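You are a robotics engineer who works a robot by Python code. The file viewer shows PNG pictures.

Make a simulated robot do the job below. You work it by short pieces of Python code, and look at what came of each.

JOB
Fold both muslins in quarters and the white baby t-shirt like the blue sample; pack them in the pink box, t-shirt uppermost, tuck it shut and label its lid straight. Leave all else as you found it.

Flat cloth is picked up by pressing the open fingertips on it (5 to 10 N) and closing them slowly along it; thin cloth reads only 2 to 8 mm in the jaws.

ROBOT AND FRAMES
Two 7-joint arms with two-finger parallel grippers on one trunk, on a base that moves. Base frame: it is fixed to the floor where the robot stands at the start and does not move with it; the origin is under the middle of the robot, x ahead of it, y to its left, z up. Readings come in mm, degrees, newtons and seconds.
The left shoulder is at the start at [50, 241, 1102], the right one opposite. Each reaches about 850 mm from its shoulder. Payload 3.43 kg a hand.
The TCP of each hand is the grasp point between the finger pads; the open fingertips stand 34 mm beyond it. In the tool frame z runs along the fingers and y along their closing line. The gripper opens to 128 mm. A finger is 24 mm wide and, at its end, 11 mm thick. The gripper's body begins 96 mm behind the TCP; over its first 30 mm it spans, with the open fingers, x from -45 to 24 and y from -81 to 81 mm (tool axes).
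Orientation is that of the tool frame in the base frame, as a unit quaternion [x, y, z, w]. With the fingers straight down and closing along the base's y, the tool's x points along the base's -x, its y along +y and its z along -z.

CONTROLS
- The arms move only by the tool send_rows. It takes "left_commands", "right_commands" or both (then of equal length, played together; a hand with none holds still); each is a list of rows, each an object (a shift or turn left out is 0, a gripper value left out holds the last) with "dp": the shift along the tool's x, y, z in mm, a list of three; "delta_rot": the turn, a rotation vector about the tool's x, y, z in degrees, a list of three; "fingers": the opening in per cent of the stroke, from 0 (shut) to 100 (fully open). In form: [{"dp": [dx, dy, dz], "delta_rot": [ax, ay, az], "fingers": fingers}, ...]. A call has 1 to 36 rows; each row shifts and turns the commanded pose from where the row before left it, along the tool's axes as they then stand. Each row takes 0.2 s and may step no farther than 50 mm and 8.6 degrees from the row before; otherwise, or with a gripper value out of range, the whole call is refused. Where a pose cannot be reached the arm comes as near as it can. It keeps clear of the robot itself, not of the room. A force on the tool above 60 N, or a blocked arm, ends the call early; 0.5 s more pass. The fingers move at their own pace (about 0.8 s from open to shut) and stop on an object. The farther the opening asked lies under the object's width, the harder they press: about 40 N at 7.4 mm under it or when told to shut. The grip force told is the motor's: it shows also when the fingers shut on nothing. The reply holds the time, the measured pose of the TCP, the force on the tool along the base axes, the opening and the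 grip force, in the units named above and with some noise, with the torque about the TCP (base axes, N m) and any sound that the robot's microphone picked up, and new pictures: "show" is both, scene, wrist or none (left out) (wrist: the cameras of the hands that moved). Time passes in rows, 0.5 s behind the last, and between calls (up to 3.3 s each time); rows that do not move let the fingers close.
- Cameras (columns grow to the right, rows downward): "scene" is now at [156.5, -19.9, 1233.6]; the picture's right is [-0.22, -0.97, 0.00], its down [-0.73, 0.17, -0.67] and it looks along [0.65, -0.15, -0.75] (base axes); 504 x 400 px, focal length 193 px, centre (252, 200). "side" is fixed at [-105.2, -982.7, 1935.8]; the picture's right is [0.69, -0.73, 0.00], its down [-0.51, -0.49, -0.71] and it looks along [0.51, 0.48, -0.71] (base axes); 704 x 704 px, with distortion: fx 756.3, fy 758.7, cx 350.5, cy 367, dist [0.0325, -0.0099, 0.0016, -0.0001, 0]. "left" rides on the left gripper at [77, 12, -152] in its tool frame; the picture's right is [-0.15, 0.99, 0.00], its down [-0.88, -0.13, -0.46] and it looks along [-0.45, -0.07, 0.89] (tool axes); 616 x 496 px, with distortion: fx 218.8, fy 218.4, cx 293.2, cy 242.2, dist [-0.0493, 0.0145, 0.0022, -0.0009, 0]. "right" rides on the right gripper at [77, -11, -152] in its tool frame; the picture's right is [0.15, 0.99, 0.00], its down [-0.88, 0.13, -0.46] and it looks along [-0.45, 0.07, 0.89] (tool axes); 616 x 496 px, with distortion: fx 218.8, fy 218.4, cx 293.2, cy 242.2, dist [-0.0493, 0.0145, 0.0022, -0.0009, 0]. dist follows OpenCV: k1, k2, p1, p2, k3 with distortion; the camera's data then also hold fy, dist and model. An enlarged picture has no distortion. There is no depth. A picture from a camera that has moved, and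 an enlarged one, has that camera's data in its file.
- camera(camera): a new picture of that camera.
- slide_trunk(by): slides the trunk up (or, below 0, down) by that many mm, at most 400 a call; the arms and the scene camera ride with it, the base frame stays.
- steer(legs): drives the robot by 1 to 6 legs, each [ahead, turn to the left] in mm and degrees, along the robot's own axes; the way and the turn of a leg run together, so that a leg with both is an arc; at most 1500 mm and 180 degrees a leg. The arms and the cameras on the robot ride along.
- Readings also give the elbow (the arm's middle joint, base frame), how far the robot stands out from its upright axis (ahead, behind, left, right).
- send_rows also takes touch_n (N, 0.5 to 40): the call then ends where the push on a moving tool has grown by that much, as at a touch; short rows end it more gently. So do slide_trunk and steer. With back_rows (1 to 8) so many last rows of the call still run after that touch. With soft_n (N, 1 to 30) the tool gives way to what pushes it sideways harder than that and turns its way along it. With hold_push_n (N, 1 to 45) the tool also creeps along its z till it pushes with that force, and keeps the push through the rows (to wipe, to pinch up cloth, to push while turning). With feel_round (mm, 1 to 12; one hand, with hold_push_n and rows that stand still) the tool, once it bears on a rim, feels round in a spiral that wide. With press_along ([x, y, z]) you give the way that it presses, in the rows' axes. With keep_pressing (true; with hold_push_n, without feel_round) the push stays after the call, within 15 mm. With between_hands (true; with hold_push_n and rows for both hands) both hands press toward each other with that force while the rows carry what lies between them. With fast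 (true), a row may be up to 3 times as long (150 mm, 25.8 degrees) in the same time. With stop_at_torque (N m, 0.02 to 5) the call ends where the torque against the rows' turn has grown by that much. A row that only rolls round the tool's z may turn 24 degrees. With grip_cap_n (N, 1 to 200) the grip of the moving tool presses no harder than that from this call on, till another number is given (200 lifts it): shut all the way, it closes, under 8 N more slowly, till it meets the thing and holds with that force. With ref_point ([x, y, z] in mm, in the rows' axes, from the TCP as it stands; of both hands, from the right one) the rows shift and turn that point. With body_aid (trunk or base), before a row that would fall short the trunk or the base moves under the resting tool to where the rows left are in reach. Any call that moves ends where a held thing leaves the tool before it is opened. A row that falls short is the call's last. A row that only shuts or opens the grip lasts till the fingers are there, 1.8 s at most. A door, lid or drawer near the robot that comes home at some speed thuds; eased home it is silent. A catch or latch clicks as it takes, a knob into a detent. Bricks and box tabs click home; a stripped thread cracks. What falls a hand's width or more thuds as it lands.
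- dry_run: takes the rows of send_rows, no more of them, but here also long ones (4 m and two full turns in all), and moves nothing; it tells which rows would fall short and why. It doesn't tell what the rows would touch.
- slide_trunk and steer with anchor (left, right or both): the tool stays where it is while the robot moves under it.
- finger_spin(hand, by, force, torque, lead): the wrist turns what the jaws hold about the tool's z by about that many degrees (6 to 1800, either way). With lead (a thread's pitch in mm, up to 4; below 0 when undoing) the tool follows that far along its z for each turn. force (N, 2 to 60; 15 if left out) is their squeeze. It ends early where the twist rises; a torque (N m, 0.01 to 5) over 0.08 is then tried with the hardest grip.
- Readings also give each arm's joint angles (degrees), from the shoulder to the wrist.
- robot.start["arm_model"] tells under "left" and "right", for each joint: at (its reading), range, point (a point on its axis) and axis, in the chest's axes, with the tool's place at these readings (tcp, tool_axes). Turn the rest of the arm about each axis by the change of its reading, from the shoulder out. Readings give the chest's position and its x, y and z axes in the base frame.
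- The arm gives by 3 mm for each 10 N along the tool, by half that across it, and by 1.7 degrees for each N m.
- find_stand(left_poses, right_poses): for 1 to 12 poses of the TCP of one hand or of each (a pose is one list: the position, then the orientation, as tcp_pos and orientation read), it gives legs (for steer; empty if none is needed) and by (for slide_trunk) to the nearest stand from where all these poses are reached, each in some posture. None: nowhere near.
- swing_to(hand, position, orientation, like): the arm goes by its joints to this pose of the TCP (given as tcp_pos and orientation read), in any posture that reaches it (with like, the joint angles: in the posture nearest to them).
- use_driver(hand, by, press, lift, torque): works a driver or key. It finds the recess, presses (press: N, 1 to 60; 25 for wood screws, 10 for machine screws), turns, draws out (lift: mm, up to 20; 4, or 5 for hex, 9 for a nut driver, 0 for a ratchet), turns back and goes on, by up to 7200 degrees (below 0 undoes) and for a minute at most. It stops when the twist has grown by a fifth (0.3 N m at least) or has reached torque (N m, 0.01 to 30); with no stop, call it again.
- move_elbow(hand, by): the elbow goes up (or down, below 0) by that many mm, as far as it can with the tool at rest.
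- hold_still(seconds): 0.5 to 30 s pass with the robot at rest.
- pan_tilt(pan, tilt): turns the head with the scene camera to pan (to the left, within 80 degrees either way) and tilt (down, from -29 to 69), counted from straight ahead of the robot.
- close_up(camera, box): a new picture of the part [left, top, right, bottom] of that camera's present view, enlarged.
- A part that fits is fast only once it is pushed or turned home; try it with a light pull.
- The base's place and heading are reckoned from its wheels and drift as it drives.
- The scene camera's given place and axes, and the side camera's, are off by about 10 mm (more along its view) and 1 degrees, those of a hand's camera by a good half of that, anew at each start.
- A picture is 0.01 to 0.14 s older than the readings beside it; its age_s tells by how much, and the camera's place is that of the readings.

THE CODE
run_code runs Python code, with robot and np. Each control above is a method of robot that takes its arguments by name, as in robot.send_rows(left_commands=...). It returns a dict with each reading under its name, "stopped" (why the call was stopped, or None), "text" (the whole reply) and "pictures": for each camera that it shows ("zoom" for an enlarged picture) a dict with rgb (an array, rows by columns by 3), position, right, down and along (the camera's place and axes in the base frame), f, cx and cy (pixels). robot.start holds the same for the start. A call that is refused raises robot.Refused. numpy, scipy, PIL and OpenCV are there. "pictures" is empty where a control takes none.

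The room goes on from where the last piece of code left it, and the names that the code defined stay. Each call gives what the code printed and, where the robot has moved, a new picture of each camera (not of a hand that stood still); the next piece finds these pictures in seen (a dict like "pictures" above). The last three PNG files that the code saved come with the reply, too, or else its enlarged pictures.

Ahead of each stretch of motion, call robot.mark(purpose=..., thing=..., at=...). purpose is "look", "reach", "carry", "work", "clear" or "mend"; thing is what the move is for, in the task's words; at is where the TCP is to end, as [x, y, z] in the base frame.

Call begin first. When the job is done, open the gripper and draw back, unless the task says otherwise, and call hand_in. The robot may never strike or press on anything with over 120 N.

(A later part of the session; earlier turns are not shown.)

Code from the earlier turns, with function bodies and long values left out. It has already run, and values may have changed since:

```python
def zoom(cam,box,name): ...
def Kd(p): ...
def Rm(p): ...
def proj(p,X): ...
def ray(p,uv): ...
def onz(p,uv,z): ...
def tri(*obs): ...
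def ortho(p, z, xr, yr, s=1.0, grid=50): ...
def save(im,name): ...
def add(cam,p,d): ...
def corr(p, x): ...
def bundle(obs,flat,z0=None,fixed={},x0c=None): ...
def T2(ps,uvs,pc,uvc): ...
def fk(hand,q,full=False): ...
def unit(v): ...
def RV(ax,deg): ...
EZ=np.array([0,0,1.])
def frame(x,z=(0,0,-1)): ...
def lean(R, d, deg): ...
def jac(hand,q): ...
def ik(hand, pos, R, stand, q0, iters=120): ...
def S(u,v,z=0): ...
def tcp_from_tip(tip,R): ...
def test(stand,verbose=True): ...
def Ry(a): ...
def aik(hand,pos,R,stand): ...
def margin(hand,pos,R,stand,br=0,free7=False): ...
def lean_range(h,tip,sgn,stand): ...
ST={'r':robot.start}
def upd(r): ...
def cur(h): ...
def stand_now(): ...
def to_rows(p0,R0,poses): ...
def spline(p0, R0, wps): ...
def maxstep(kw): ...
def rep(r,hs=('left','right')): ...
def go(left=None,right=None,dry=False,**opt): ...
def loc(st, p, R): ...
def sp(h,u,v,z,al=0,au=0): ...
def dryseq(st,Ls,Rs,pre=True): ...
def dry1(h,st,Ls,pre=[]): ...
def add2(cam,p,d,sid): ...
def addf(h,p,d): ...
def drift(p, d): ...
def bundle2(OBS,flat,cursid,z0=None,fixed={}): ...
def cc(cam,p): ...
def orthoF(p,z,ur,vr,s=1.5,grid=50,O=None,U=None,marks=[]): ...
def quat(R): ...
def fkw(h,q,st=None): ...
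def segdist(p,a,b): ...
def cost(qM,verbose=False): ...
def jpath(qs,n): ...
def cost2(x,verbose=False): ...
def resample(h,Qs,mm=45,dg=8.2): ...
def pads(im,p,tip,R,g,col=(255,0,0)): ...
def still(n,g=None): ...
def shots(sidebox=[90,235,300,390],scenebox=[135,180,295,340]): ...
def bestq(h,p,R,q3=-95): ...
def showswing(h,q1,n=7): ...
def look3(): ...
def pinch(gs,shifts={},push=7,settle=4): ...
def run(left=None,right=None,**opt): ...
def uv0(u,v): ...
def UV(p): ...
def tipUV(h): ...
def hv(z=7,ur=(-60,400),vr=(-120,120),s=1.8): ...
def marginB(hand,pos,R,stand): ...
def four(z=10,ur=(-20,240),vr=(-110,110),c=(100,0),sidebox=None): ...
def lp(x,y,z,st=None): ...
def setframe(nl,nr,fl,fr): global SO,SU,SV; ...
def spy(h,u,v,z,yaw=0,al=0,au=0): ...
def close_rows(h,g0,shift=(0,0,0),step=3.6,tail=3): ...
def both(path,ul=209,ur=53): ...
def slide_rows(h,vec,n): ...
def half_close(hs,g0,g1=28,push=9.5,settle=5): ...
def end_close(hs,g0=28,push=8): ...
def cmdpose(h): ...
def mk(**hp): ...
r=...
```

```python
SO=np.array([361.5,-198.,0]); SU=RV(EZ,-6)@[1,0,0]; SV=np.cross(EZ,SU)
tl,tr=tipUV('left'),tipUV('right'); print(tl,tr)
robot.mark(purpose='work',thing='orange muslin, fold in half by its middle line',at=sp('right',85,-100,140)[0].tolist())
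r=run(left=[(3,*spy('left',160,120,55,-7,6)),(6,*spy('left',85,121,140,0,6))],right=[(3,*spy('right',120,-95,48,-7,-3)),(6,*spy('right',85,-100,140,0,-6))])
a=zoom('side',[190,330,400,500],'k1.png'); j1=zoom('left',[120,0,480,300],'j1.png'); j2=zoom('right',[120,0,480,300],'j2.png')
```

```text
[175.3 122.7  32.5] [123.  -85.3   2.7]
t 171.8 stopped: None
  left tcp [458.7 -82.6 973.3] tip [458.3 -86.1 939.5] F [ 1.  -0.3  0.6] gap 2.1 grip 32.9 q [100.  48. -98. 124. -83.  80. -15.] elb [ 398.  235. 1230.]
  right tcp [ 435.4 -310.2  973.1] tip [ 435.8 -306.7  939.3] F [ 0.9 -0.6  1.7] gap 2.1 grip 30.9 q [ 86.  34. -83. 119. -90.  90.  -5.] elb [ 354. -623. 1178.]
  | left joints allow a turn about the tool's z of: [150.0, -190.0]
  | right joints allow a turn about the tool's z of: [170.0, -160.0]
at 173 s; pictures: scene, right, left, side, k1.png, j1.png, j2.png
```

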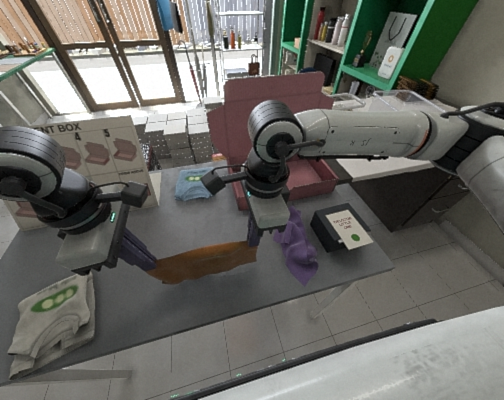

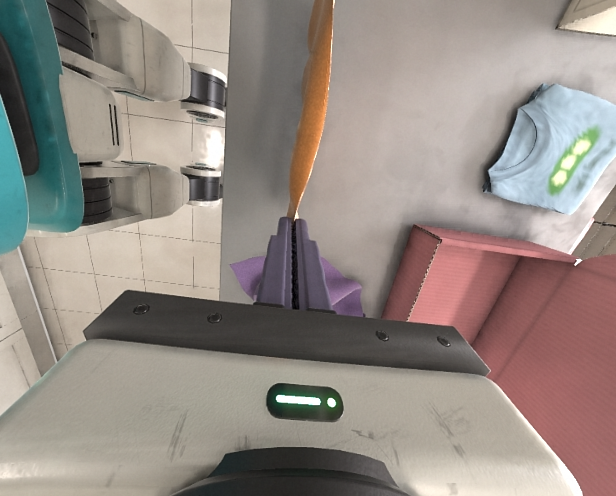

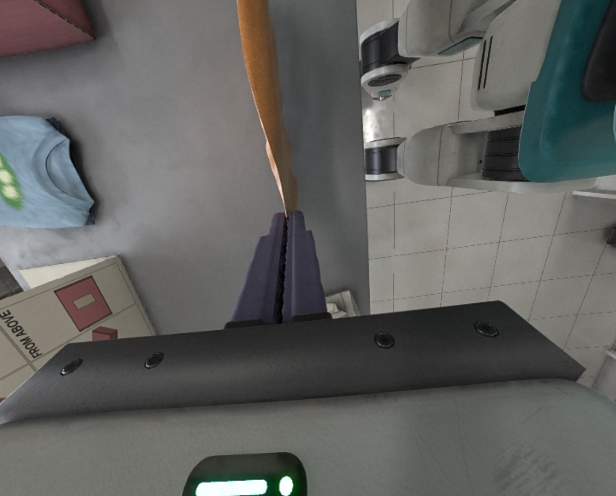

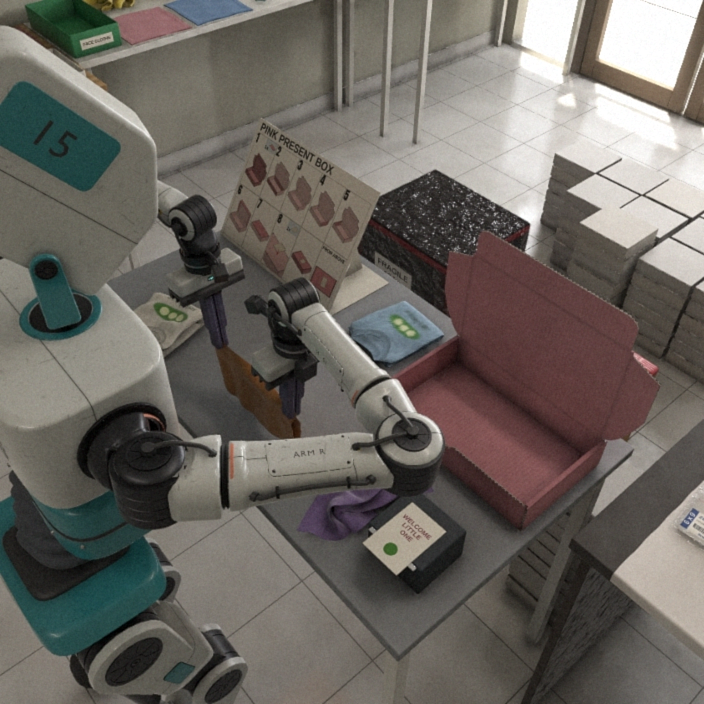

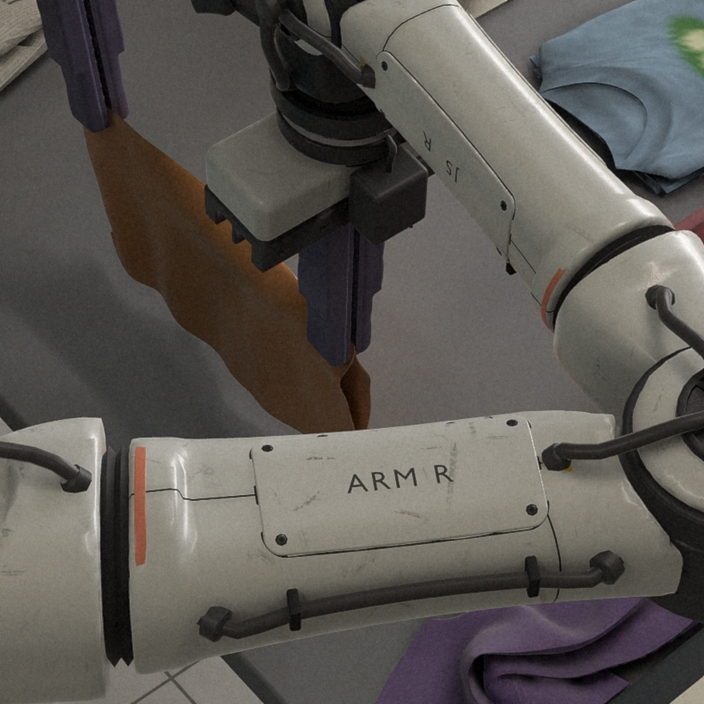

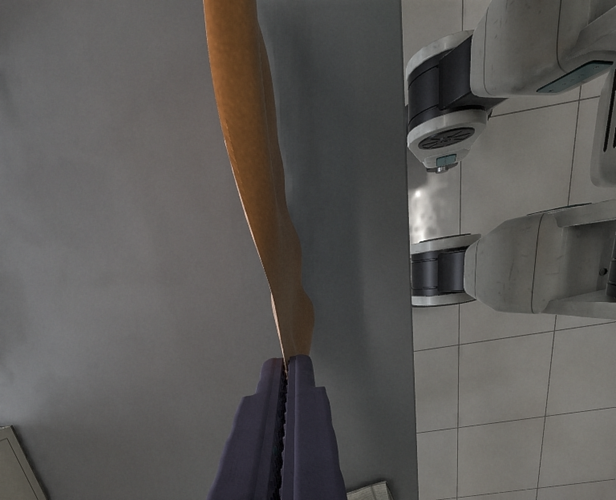

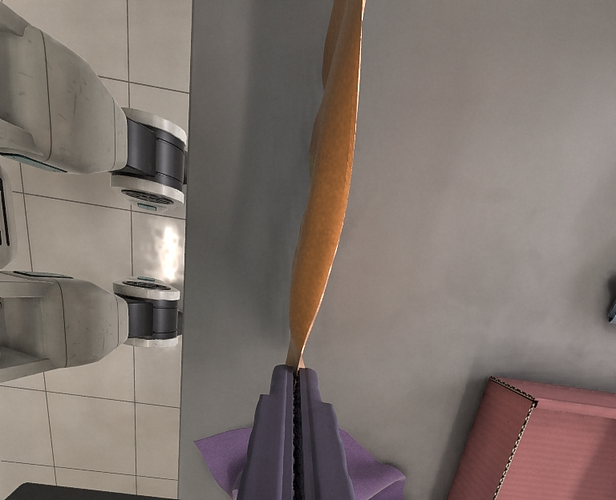

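```python
robot.mark(purpose='work',thing='orange muslin, lay it down in half',at=sp('right',208,-100,14)[0].tolist())
path=[(3,112,108,4,None),(4,160,58,12,None),(4,206,15,22,None),(3,208,15,22,26),(2,222,22,22,40)]
r=run(left=[(n,*spy('left',u,121,z,0,6,au),g) for n,u,z,au,g in path]+[(4,*spy('left',225,150,90,0,10,10),52)],right=[(n,*spy('right',u,-100,z,0,-6,au),g) for n,u,z,au,g in path]+[(4,*spy('right',215,-90,90,0,-4,10),56)])
P=four(3,(20,290),(-160,170))
```

```text
t 177.7 stopped: None
  left tcp [607.9 -66.6 922.1] tip [601.6 -72.  889.1] F [-0.8 -0.5 -1.4] gap 52.2 grip 0.0 q [  91.   36. -100.   78.  -73.   82.  -49.] elb [ 437.  178. 1195.]
  right tcp [ 571.  -312.5  922.2] tip [ 565.3 -309.5  888.8] F [-0.4  0.   1.6] gap 56.1 grip 0.0 q [ 83.  17. -86.  72. -86.  92. -35.] elb [ 395. -543. 1158.]
  | left joints allow a turn about the tool's z of: [120.0, -240.0]
  | right joints allow a turn about the tool's z of: [210.0, -130.0]
at 178 s; pictures: scene, right, left, side, k1.png, k2.png, o1.png
```

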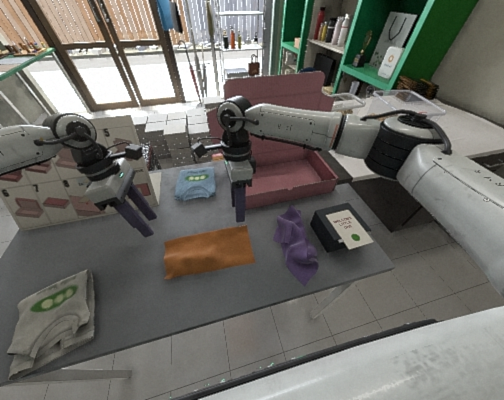

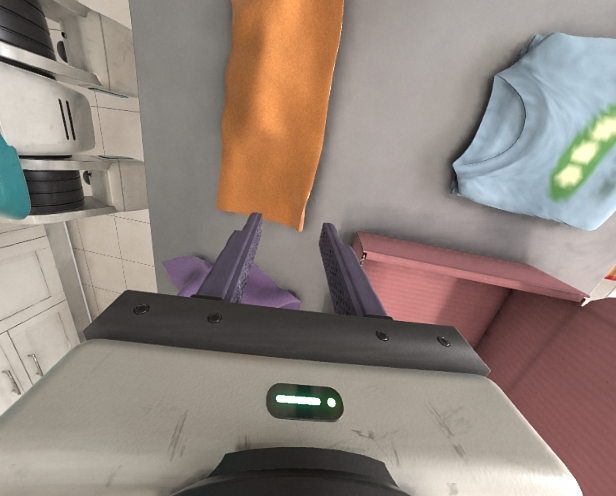

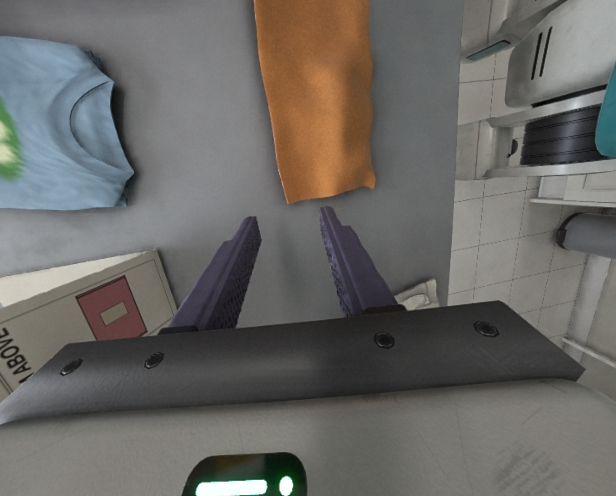

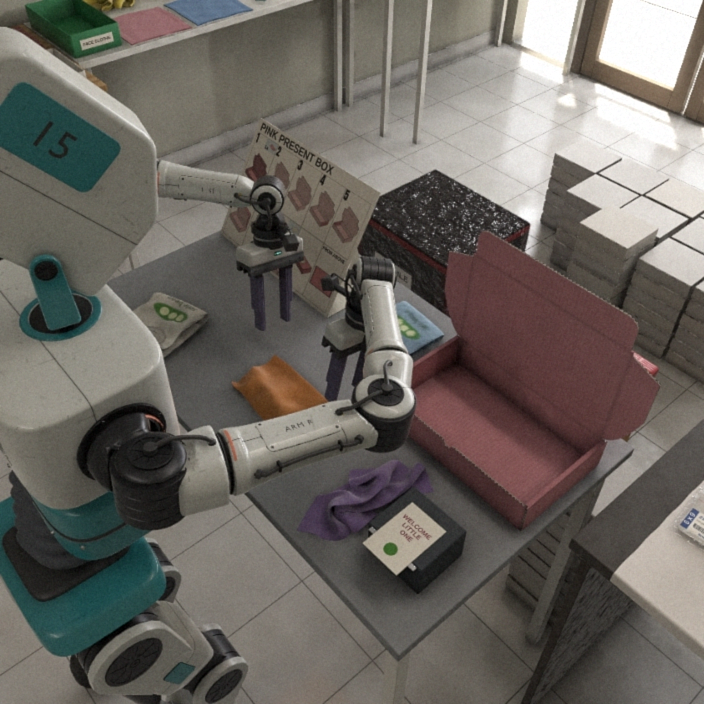

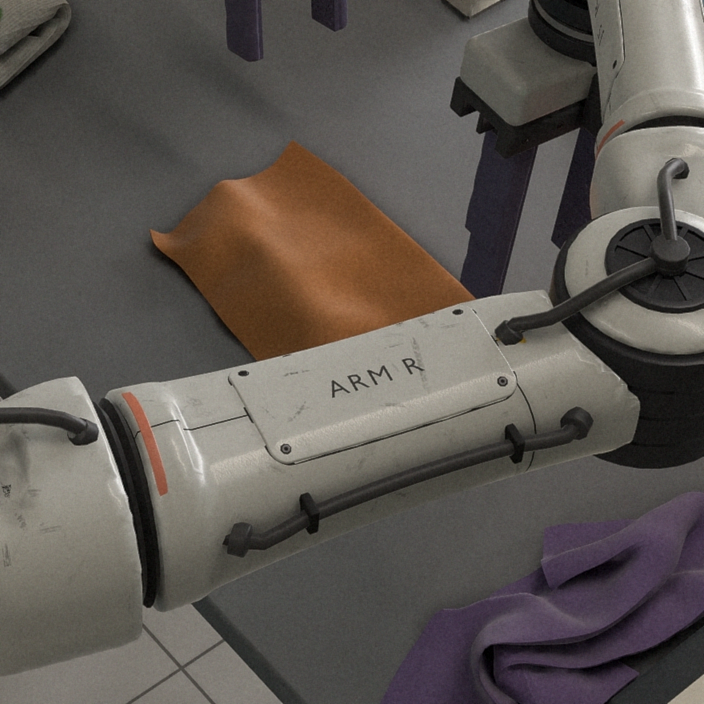

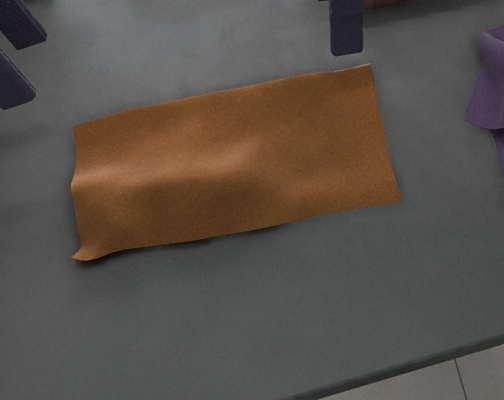

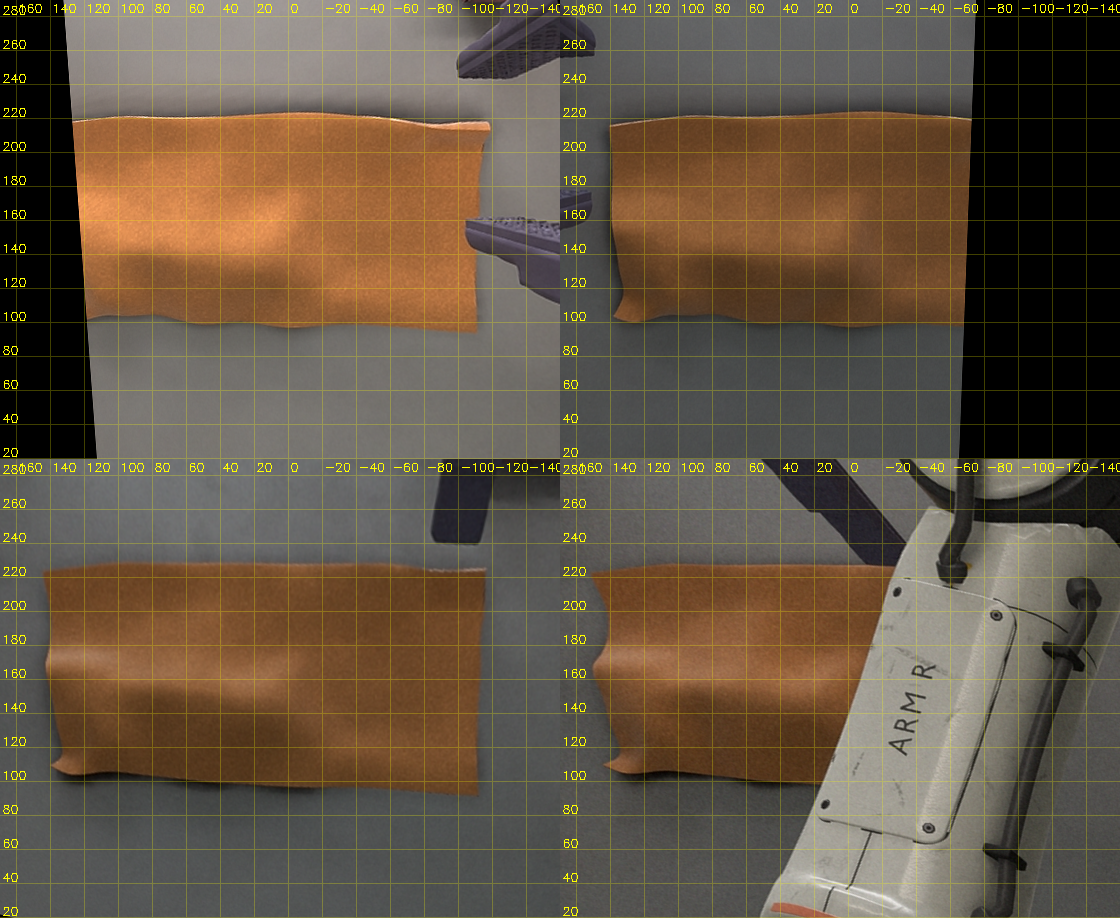

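```python
j1=zoom('left',[250,110,400,230],'j1.png'); j2=zoom('scene',[155,225,230,290],'j2.png'); j3=zoom('side',[225,345,305,425],'j3.png')
```

```text
at 178 s; pictures: j1.png, j2.png, j3.png
```

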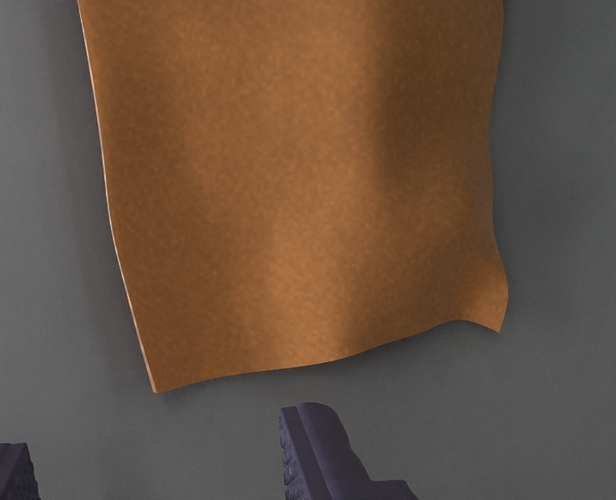

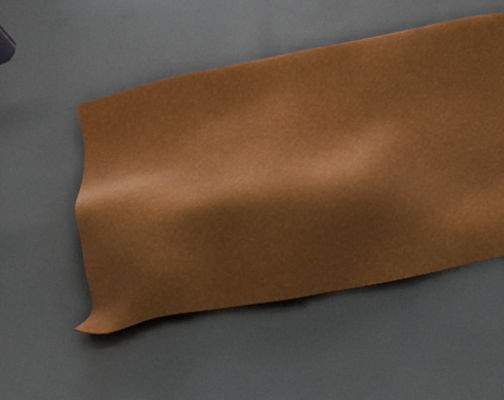

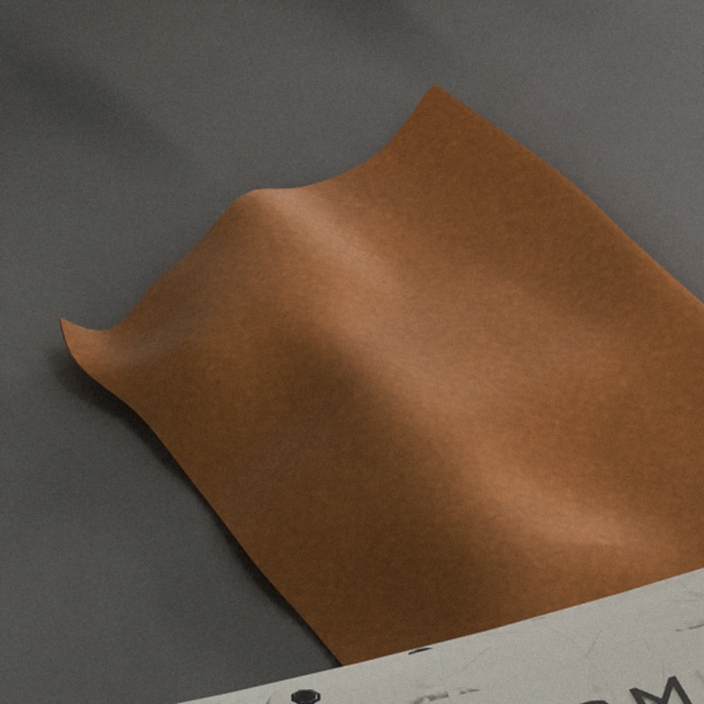

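```python
robot.mark(purpose='mend',thing='orange muslin, let lower layer drop free',at=sp('right',2,-60,5)[0].tolist())
r=run(left=[(4,*spy('left',204,96,30,0,12,0),6),(2,*spy('left',204,96,9,0,12,0),6)],right=[(4,*spy('right',204,-68,30,0,-12,0),6),(2,*spy('right',204,-68,9,0,-12,0),6)])
if r:
    d=robot.dry_run(**mk(left=[spy('left',0,96,5,0,12,0)],right=[spy('right',0,-68,5,0,-12,0)])); print(d['text'])
    if 'every row' in d['text']:
        r=upd(robot.send_rows(left_commands=still(4)+slide_rows('left',-200*SU,12),right_commands=still(4)+slide_rows('right',-200*SU,12),hold_push_n=5,keep_pressing=True)); rep(r); print(tipUV('left'),tipUV('right'))
        j2=zoom('scene',[140,260,300,370],'j2.png'); j3=zoom('side',[160,380,300,520],'j3.png')
```

```text
t 179.4 stopped: None
  left tcp [ 574.7 -117.1  841.6] tip [ 573.8 -124.2  808.4] F [ 0.   0.  -0.6] gap 5.1 grip 0.0 q [  84.   36. -104.   92.  -88.   63.  -36.] elb [ 435.  179. 1162.]
  right tcp [ 556.7 -293.8  842. ] tip [ 557.5 -286.7  808.8] F [-0.1  0.4  1.7] gap 5.3 grip 0.0 q [ 74.  24. -90.  86. -98.  72. -30.] elb [ 370. -579. 1116.]
  | left joints allow a turn about the tool's z of: [130.0, -210.0]
  | right joints allow a turn about the tool's z of: [200.0, -140.0]
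every row is in reach
t 183.1 stopped: None
  left tcp [376.4 -98.5 837.3] tip [ 375.7 -105.7  804.1] F [ 1.7 -0.9  6.3] gap 5.1 grip 0.0 q [  80.   50. -109.  135. -115.   64.   -0.] elb [ 391.  241. 1148.]
  right tcp [ 356.7 -270.8  837.6] tip [ 357.6 -263.7  804.4] F [ 1.  -0.5  6.5] gap 5.3 grip 0.0 q [  68.   34.  -96.  129. -118.   75.    6.] elb [ 335. -620. 1091.]
  | left joints allow a turn about the tool's z of: [190.0, -180.0]
  | right joints allow a turn about the tool's z of: [200.0, -210.0]
[ 4.5 93.2  4.6] [  3.  -65.8   4.9]
at 183 s; pictures: scene, right, left, side, j2.png, j3.png
```

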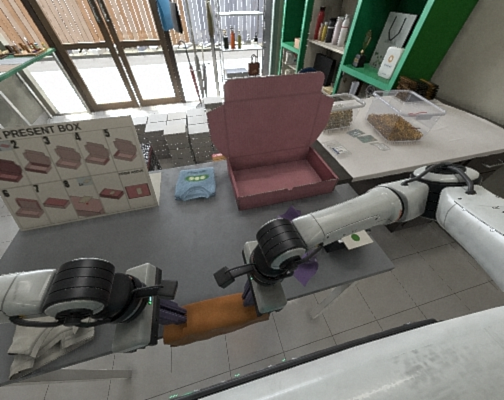

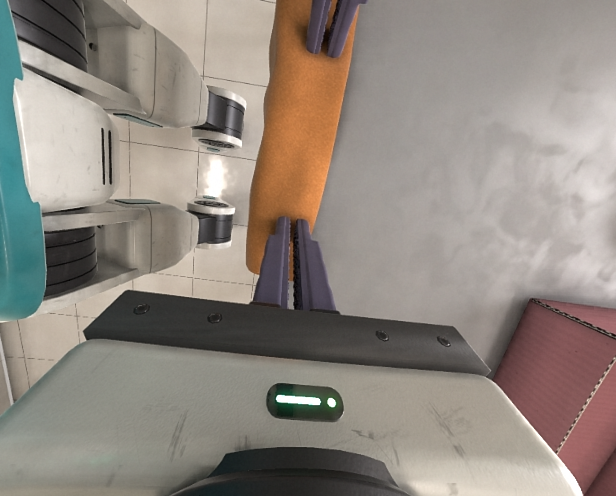

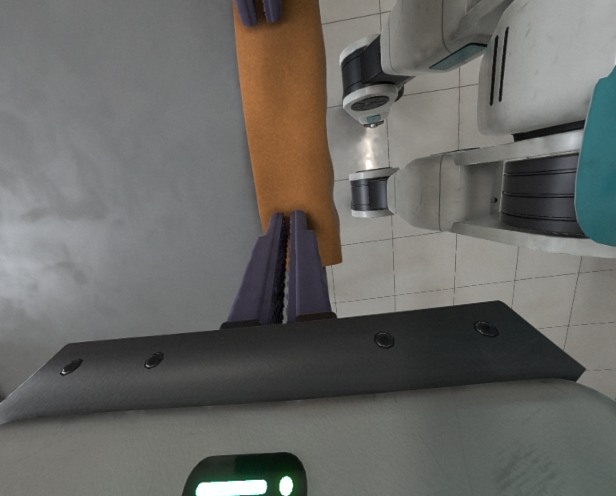

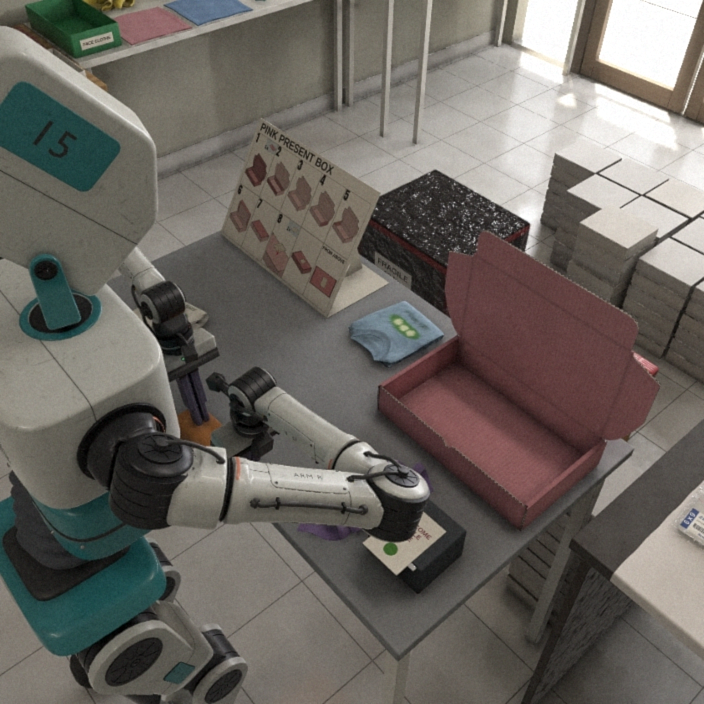

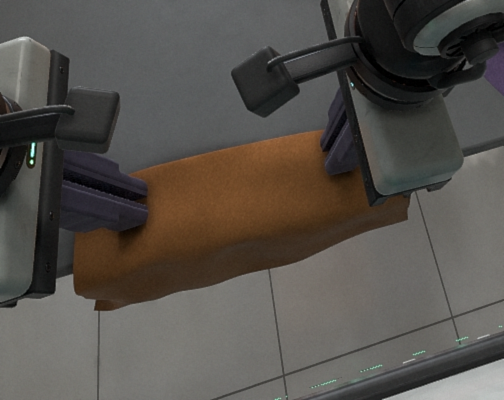

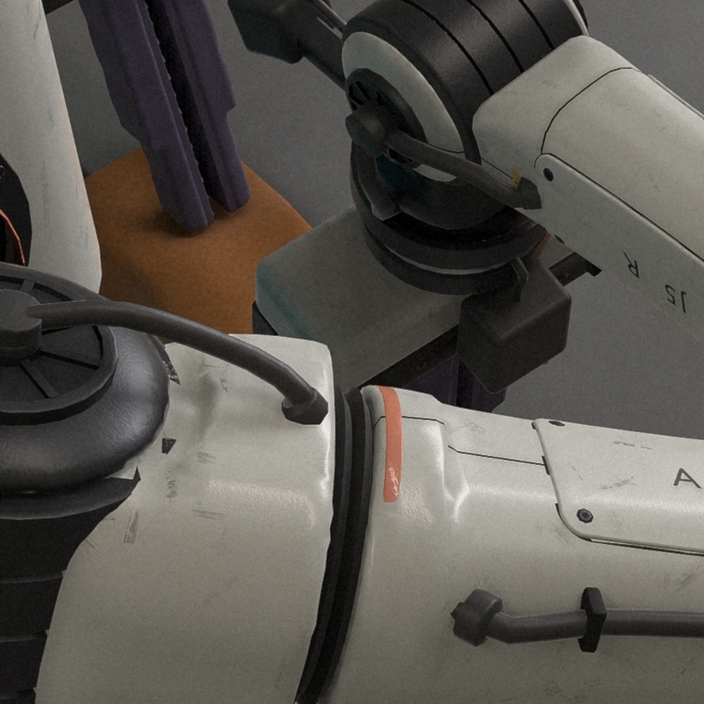

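```python
robot.mark(purpose='mend',thing='orange muslin, slide back on the table',at=sp('right',150,-66,5)[0].tolist())
r=upd(robot.send_rows(left_commands=slide_rows('left',150*SU,9),right_commands=slide_rows('right',150*SU,9),hold_push_n=5)); rep(r)
robot.mark(purpose='reach',thing='orange muslin, middle of the strip',at=sp('right',110,14,5)[0].tolist())
r=run(left=[(3,*spy('left',156,100,40,0,12,0),30),(8,*spy('left',170,270,130,0,12,0),52)],right=[(3,*spy('right',153,-66,40,-15,-10,0),30),(8,*spy('right',115,0,70,-80,0,0),58)])
P=four(3,(-20,220),(-140,170))
```

```text
t 185.9 stopped: None
  left tcp [ 524.4 -113.1  837.3] tip [ 523.5 -120.2  804.1] F [-1.5 -0.4  4.5] gap 5.1 grip 0.0 q [  81.   41. -102.  104.  -95.   63.  -27.] elb [ 420.  203. 1152.]
  right tcp [ 506.  -287.2  838. ] tip [ 506.6 -280.1  804.7] F [-1.4 -0.1  4. ] gap 5.3 grip 0.1 q [  72.   28.  -90.   98. -103.   72.  -21.] elb [ 357. -597. 1107.]
  | left joints allow a turn about the tool's z of: [140.0, -200.0]
  | right joints allow a turn about the tool's z of: [220.0, -150.0]
t 188.5 stopped: None
  left tcp [559.2  59.9 962. ] tip [558.4  52.9 928.7] F [ 0.1 -1.  -1. ] gap 52.2 grip 0.0 q [ 94.  66. -95. 103. -79.  81. -54.] elb [ 332.  299. 1201.]
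  right tcp [ 476.6 -210.6  903.2] tip [ 476.6 -210.5  869.2] F [-0.1  0.1  0.6] gap 58.4 grip 0.0 q [  78.    9.  -86.   96. -102.   93.   76.] elb [ 401. -502. 1127.]
  | left joints allow a turn about the tool's z of: [110.0, -220.0]
  | right joints allow a turn about the tool's z of: [100.0, -240.0]
at 188 s; pictures: scene, right, left, side, k1.png, k2.png, o1.png
```

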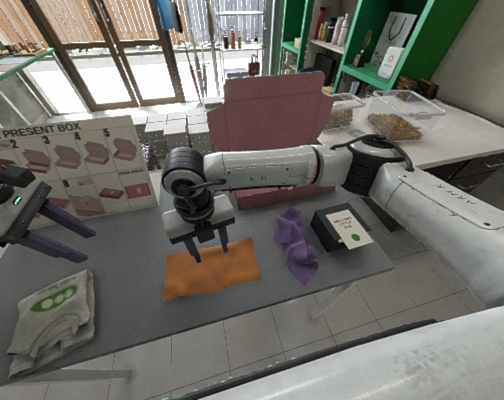

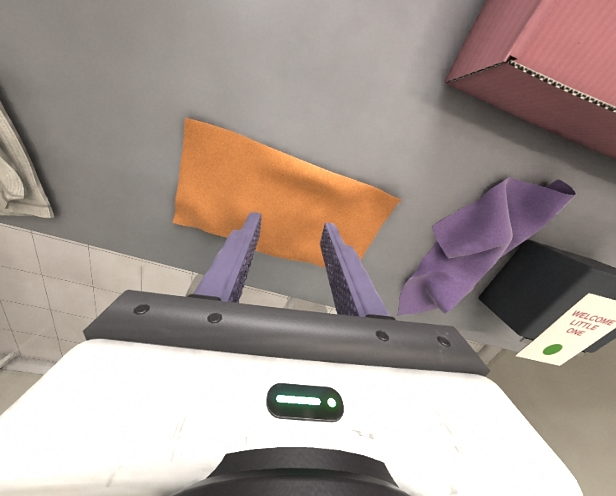

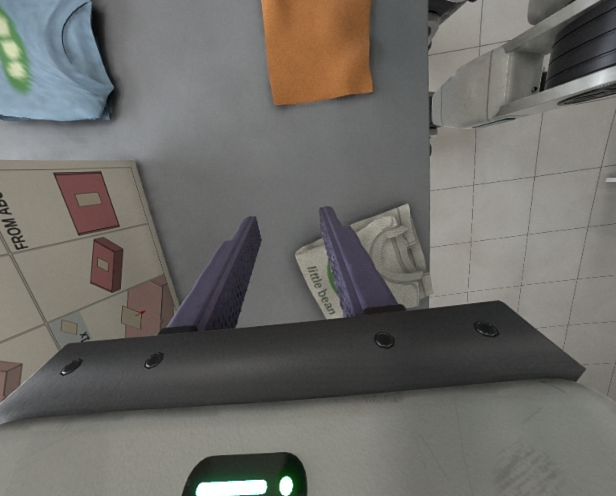

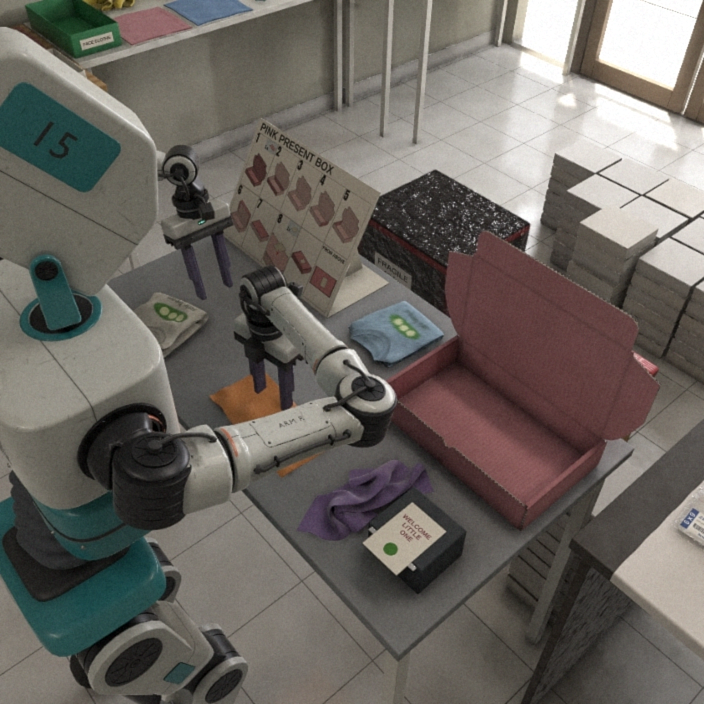

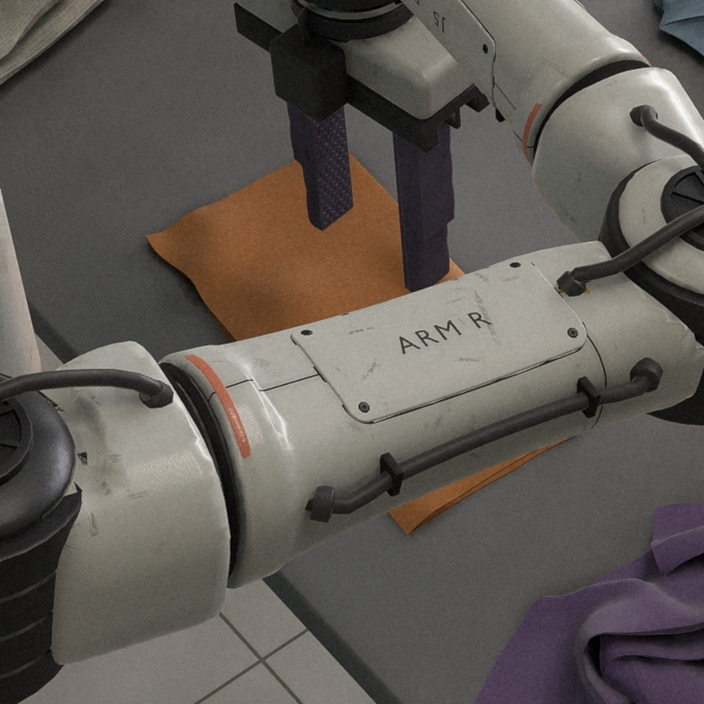

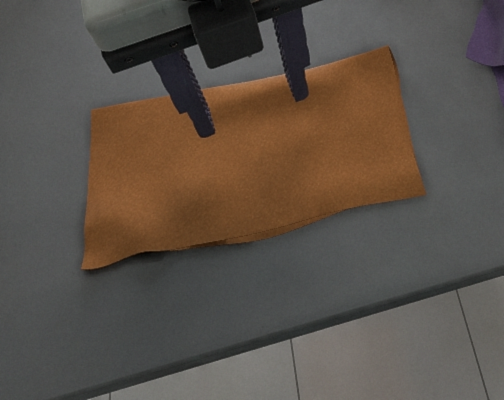

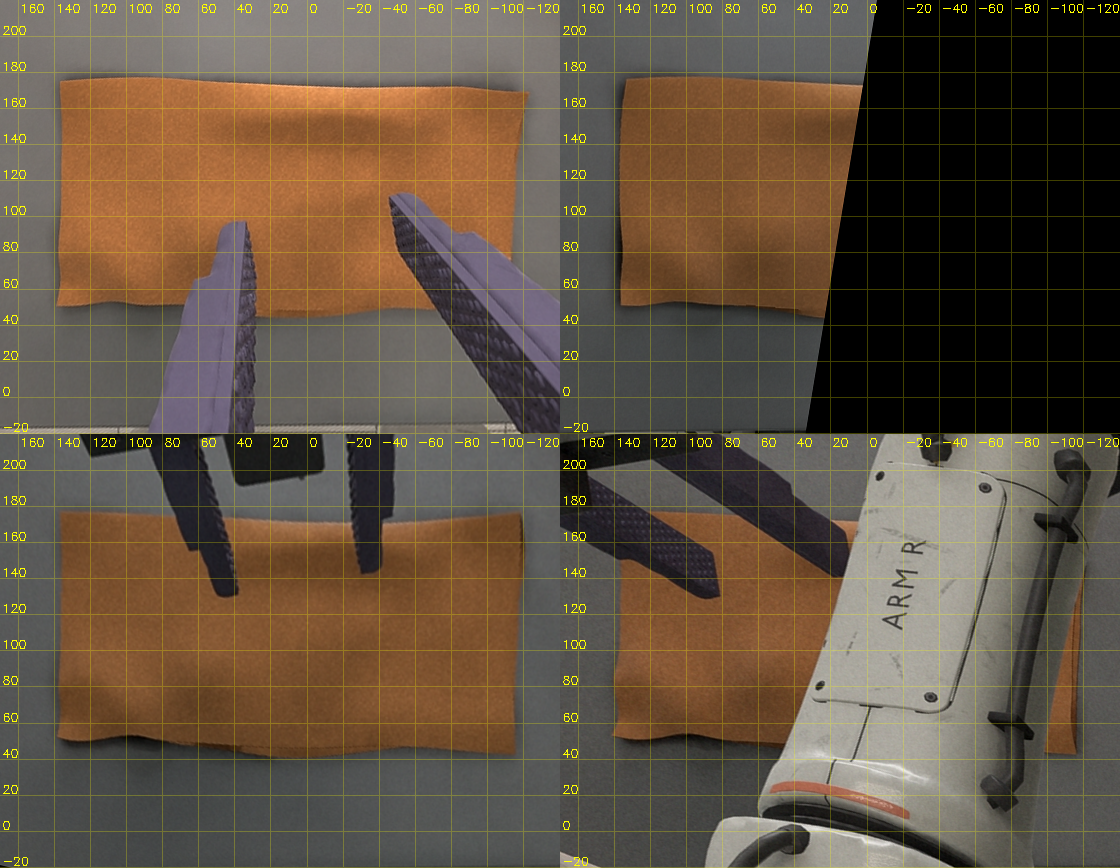

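```python
def pinch1(h,g0,push=9.5,settle=4,step=4):
    gs=list(np.arange(g0-step,15,-step))
    rows=still(settle)+[{'dp':[0.01,0,0],'delta_rot':[0,0,0],'fingers':float(g/1.28)} for g in gs]+[{'dp':[0.01,0,0],'delta_rot':[0,0,0],'fingers':0} for _ in range(4)]
    r=upd(robot.send_rows(**{h+'_commands':rows},hold_push_n=push)); rep(r,[h]); return r
r=run(right=[(3,*spy('right',108,10,22,-91,0,0),58),(2,*spy('right',108,10.5,7,-91,0,0),58)])
if r:
    robot.mark(purpose='work',thing='orange muslin, fold in quarters by its middle',at=sp('right',108,10,135)[0].tolist())
    r=pinch1('right',58); j1=zoom('right',[170,90,420,300],'j1.png')
    if r['right_finger_gap']>1:
        r=run(right=[(1,*spy('right',108,10.5,6,-91),0),(4,*spy('right',108,10.5,50,-91),0)])
        j2=zoom('scene',[155,225,275,310],'j2.png'); j3=zoom('left',[200,0,440,140],'j3.png')
```

```text
t 189.9 stopped: None
  right tcp [ 470.1 -199.3  840.2] tip [ 470.2 -199.4  806.2] F [-1.   0.   1.3] gap 58.4 grip 0.1 q [  71.    7.  -90.   92. -109.   88.   86.] elb [ 394. -489. 1093.]
  | right joints allow a turn about the tool's z of: [100.0, -260.0]
t 196.5 stopped: None
  right tcp [ 470.7 -197.5  836.9] tip [ 470.8 -197.4  802.9] F [-0.3  1.5  9.7] gap 9.7 grip 39.8 q [  71.    7.  -91.   92. -109.   88.   85.] elb [ 394. -488. 1091.]
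  | right joints allow a turn about the tool's z of: [110.0, -260.0]
t 197.9 stopped: None
  right tcp [ 468.9 -200.5  881.4] tip [ 469.  -200.8  847.4] F [0.5 0.  0.1] gap 2.8 grip 12.0 q [  75.    7.  -87.   95. -105.   92.   88.] elb [ 400. -491. 1113.]
  | right joints allow a turn about the tool's z of: [90.0, -260.0]
at 198 s; pictures: scene, right, side, j1.png, j2.png, j3.png
```

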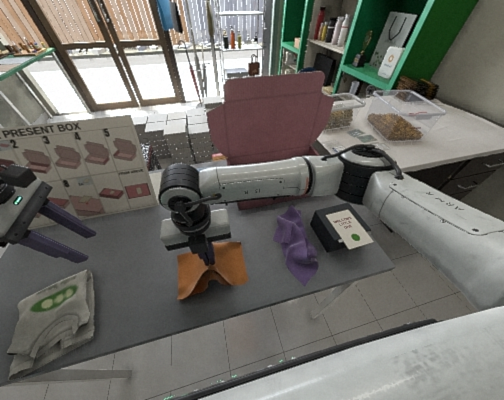

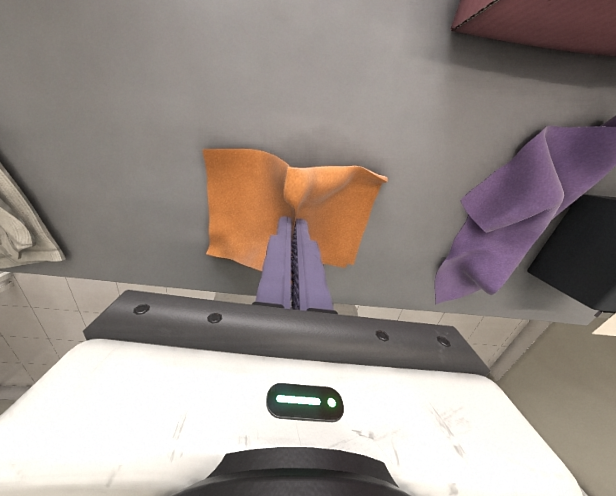

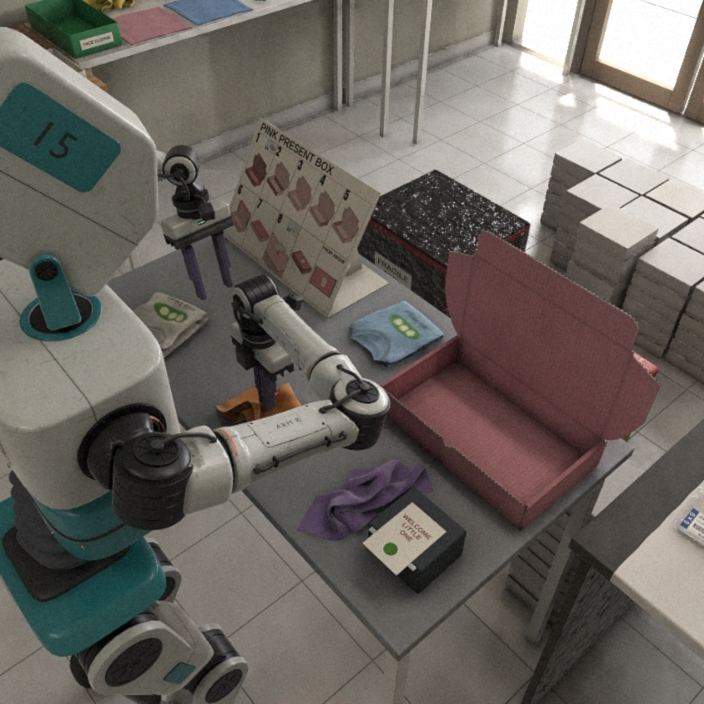

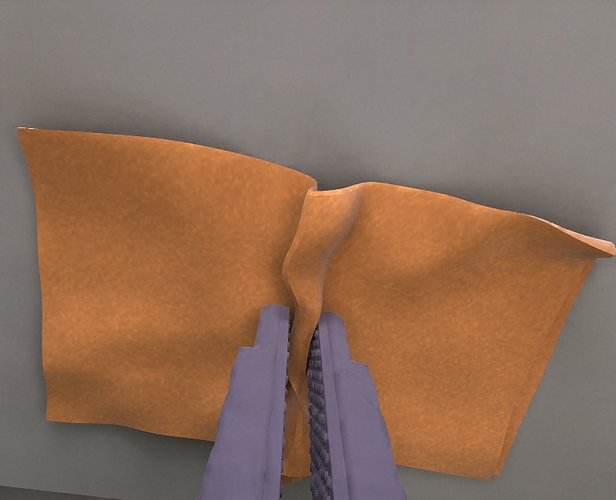

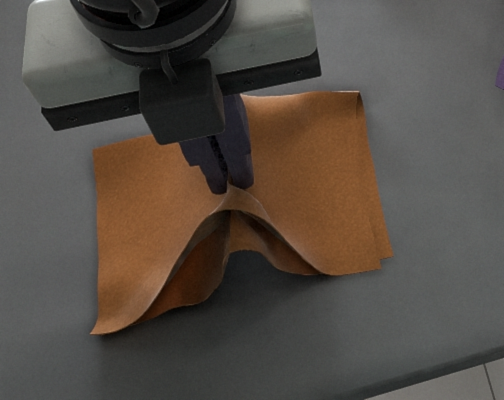

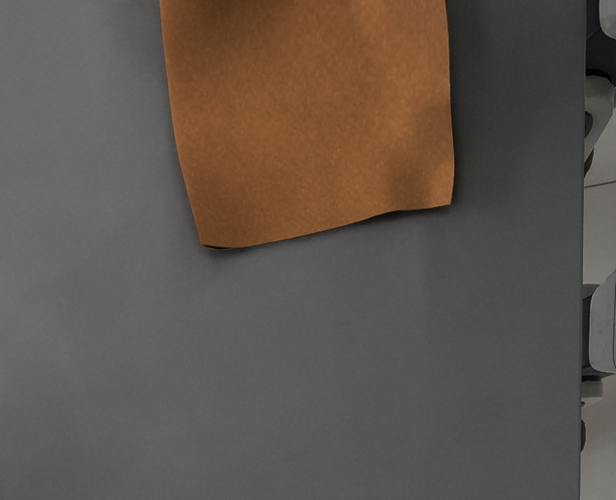

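```python
p=robot.camera(camera='side'); 
r=robot.camera(camera='right')
save(r['pictures']['right']['rgb'],'r.png') if True else None
```

```text
at 198 s; pictures: r.png
```

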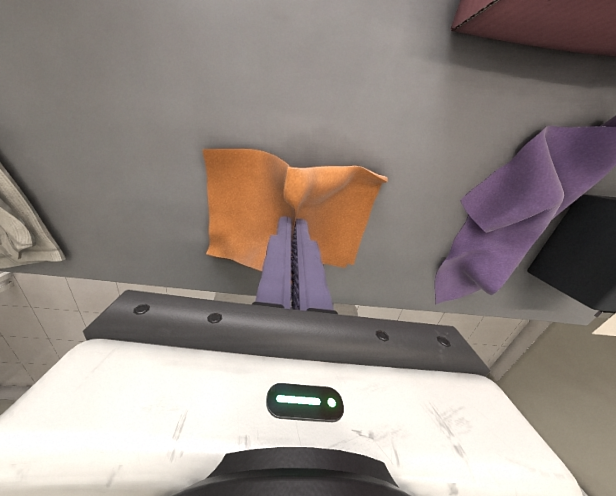

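```python
print(tipUV('right'),tipUV('left'))
Pc={}
def look(P0,rad=150,names=('scene','side','left')):
    out={}
    for i,k in enumerate(names):
        p=robot.camera(camera=k)['pictures'][k]; q=cc(k,p)
        pts=[np.array(P0)+rad*np.array(d) for d in [(1,0,0),(-1,0,0),(0,1,0),(0,-1,0),(0,0,.6),(0,0,-.6)]]
        uv=proj(q,pts); H,W=p['rgb'].shape[:2]
        box=[max(0,uv[:,0].min()),max(0,uv[:,1].min()),min(W,uv[:,0].max()),min(H,uv[:,1].max())]
        if box[2]-box[0]<20 or box[3]-box[1]<20: out[k]=p
        else: out[k]=robot.close_up(camera=k,box=[int(x) for x in box])['pictures']['zoom']
        save(out[k]['rgb'],'k%d.png'%i)
    return out
Pc=look(S(108,10,25),150)
```

```text
[107.2   8.5  47.9] [169.3 270.  129.2]
at 198 s; pictures: k0.png, k1.png, k2.png
```

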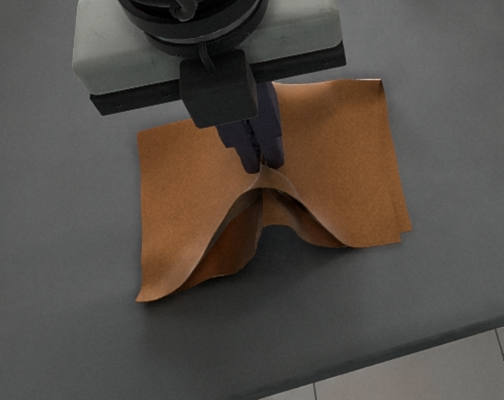

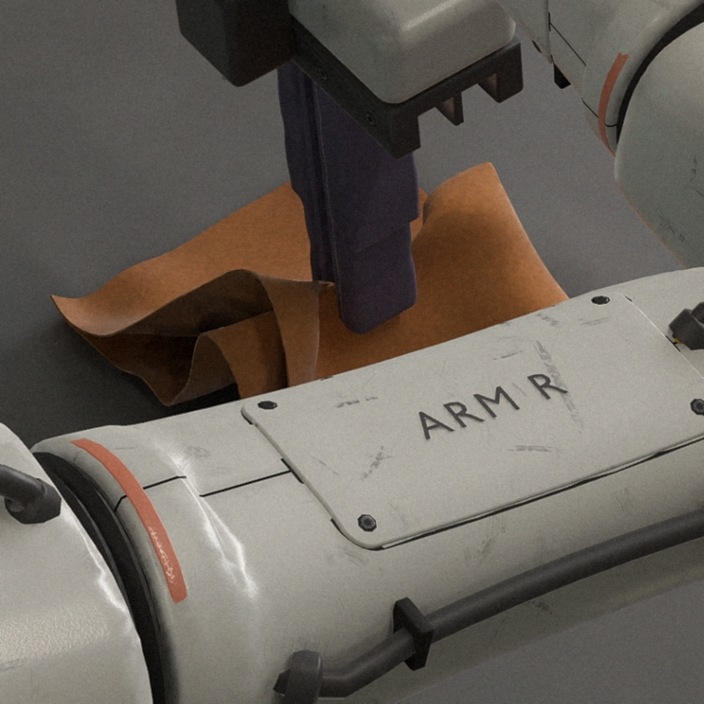

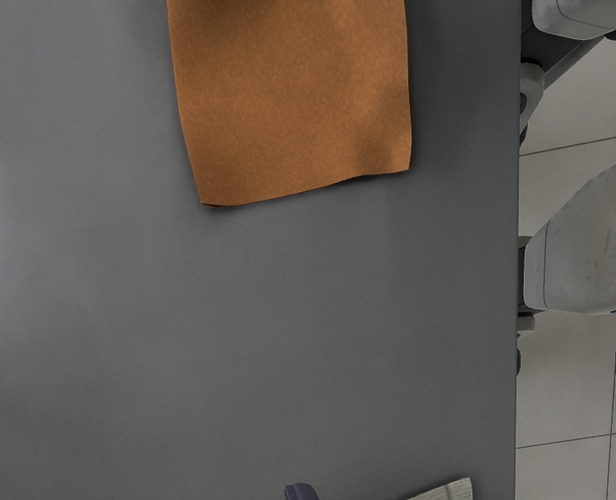

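```python
p,R=cur('right'); print(R)
pe,Re=spy('right',105,9.5,14,-91)
print(Re)
robot.mark(purpose='mend',thing='orange muslin',at=pe.tolist())
r=run(right=[(3,*spy('right',106.5,9.5,28,-91),0),(4,*spy('right',105,9.5,26,-91),68),(2,*spy('right',105,9.5,16,-91),68)])
Pc=look(S(108,10,15),150,('scene','side','right'))
```

```text
[[ 1.  -0.1  0. ]
 [-0.1 -1.  -0. ]
 [ 0.   0.  -1. ]]
[[ 1.  -0.1  0. ]
 [-0.1 -1.   0. ]
 [ 0.   0.  -1. ]]
t 200.9 stopped: None
  right tcp [ 467.6 -198.8  849.3] tip [ 467.4 -198.8  815.3] F [0.6 0.  0.4] gap 68.1 grip 0.0 q [  72.    7.  -90.   93. -108.   89.   87.] elb [ 395. -490. 1097.]
  | right joints allow a turn about the tool's z of: [100.0, -260.0]
at 201 s; pictures: scene, right, side, k0.png, k1.png, k2.png
```

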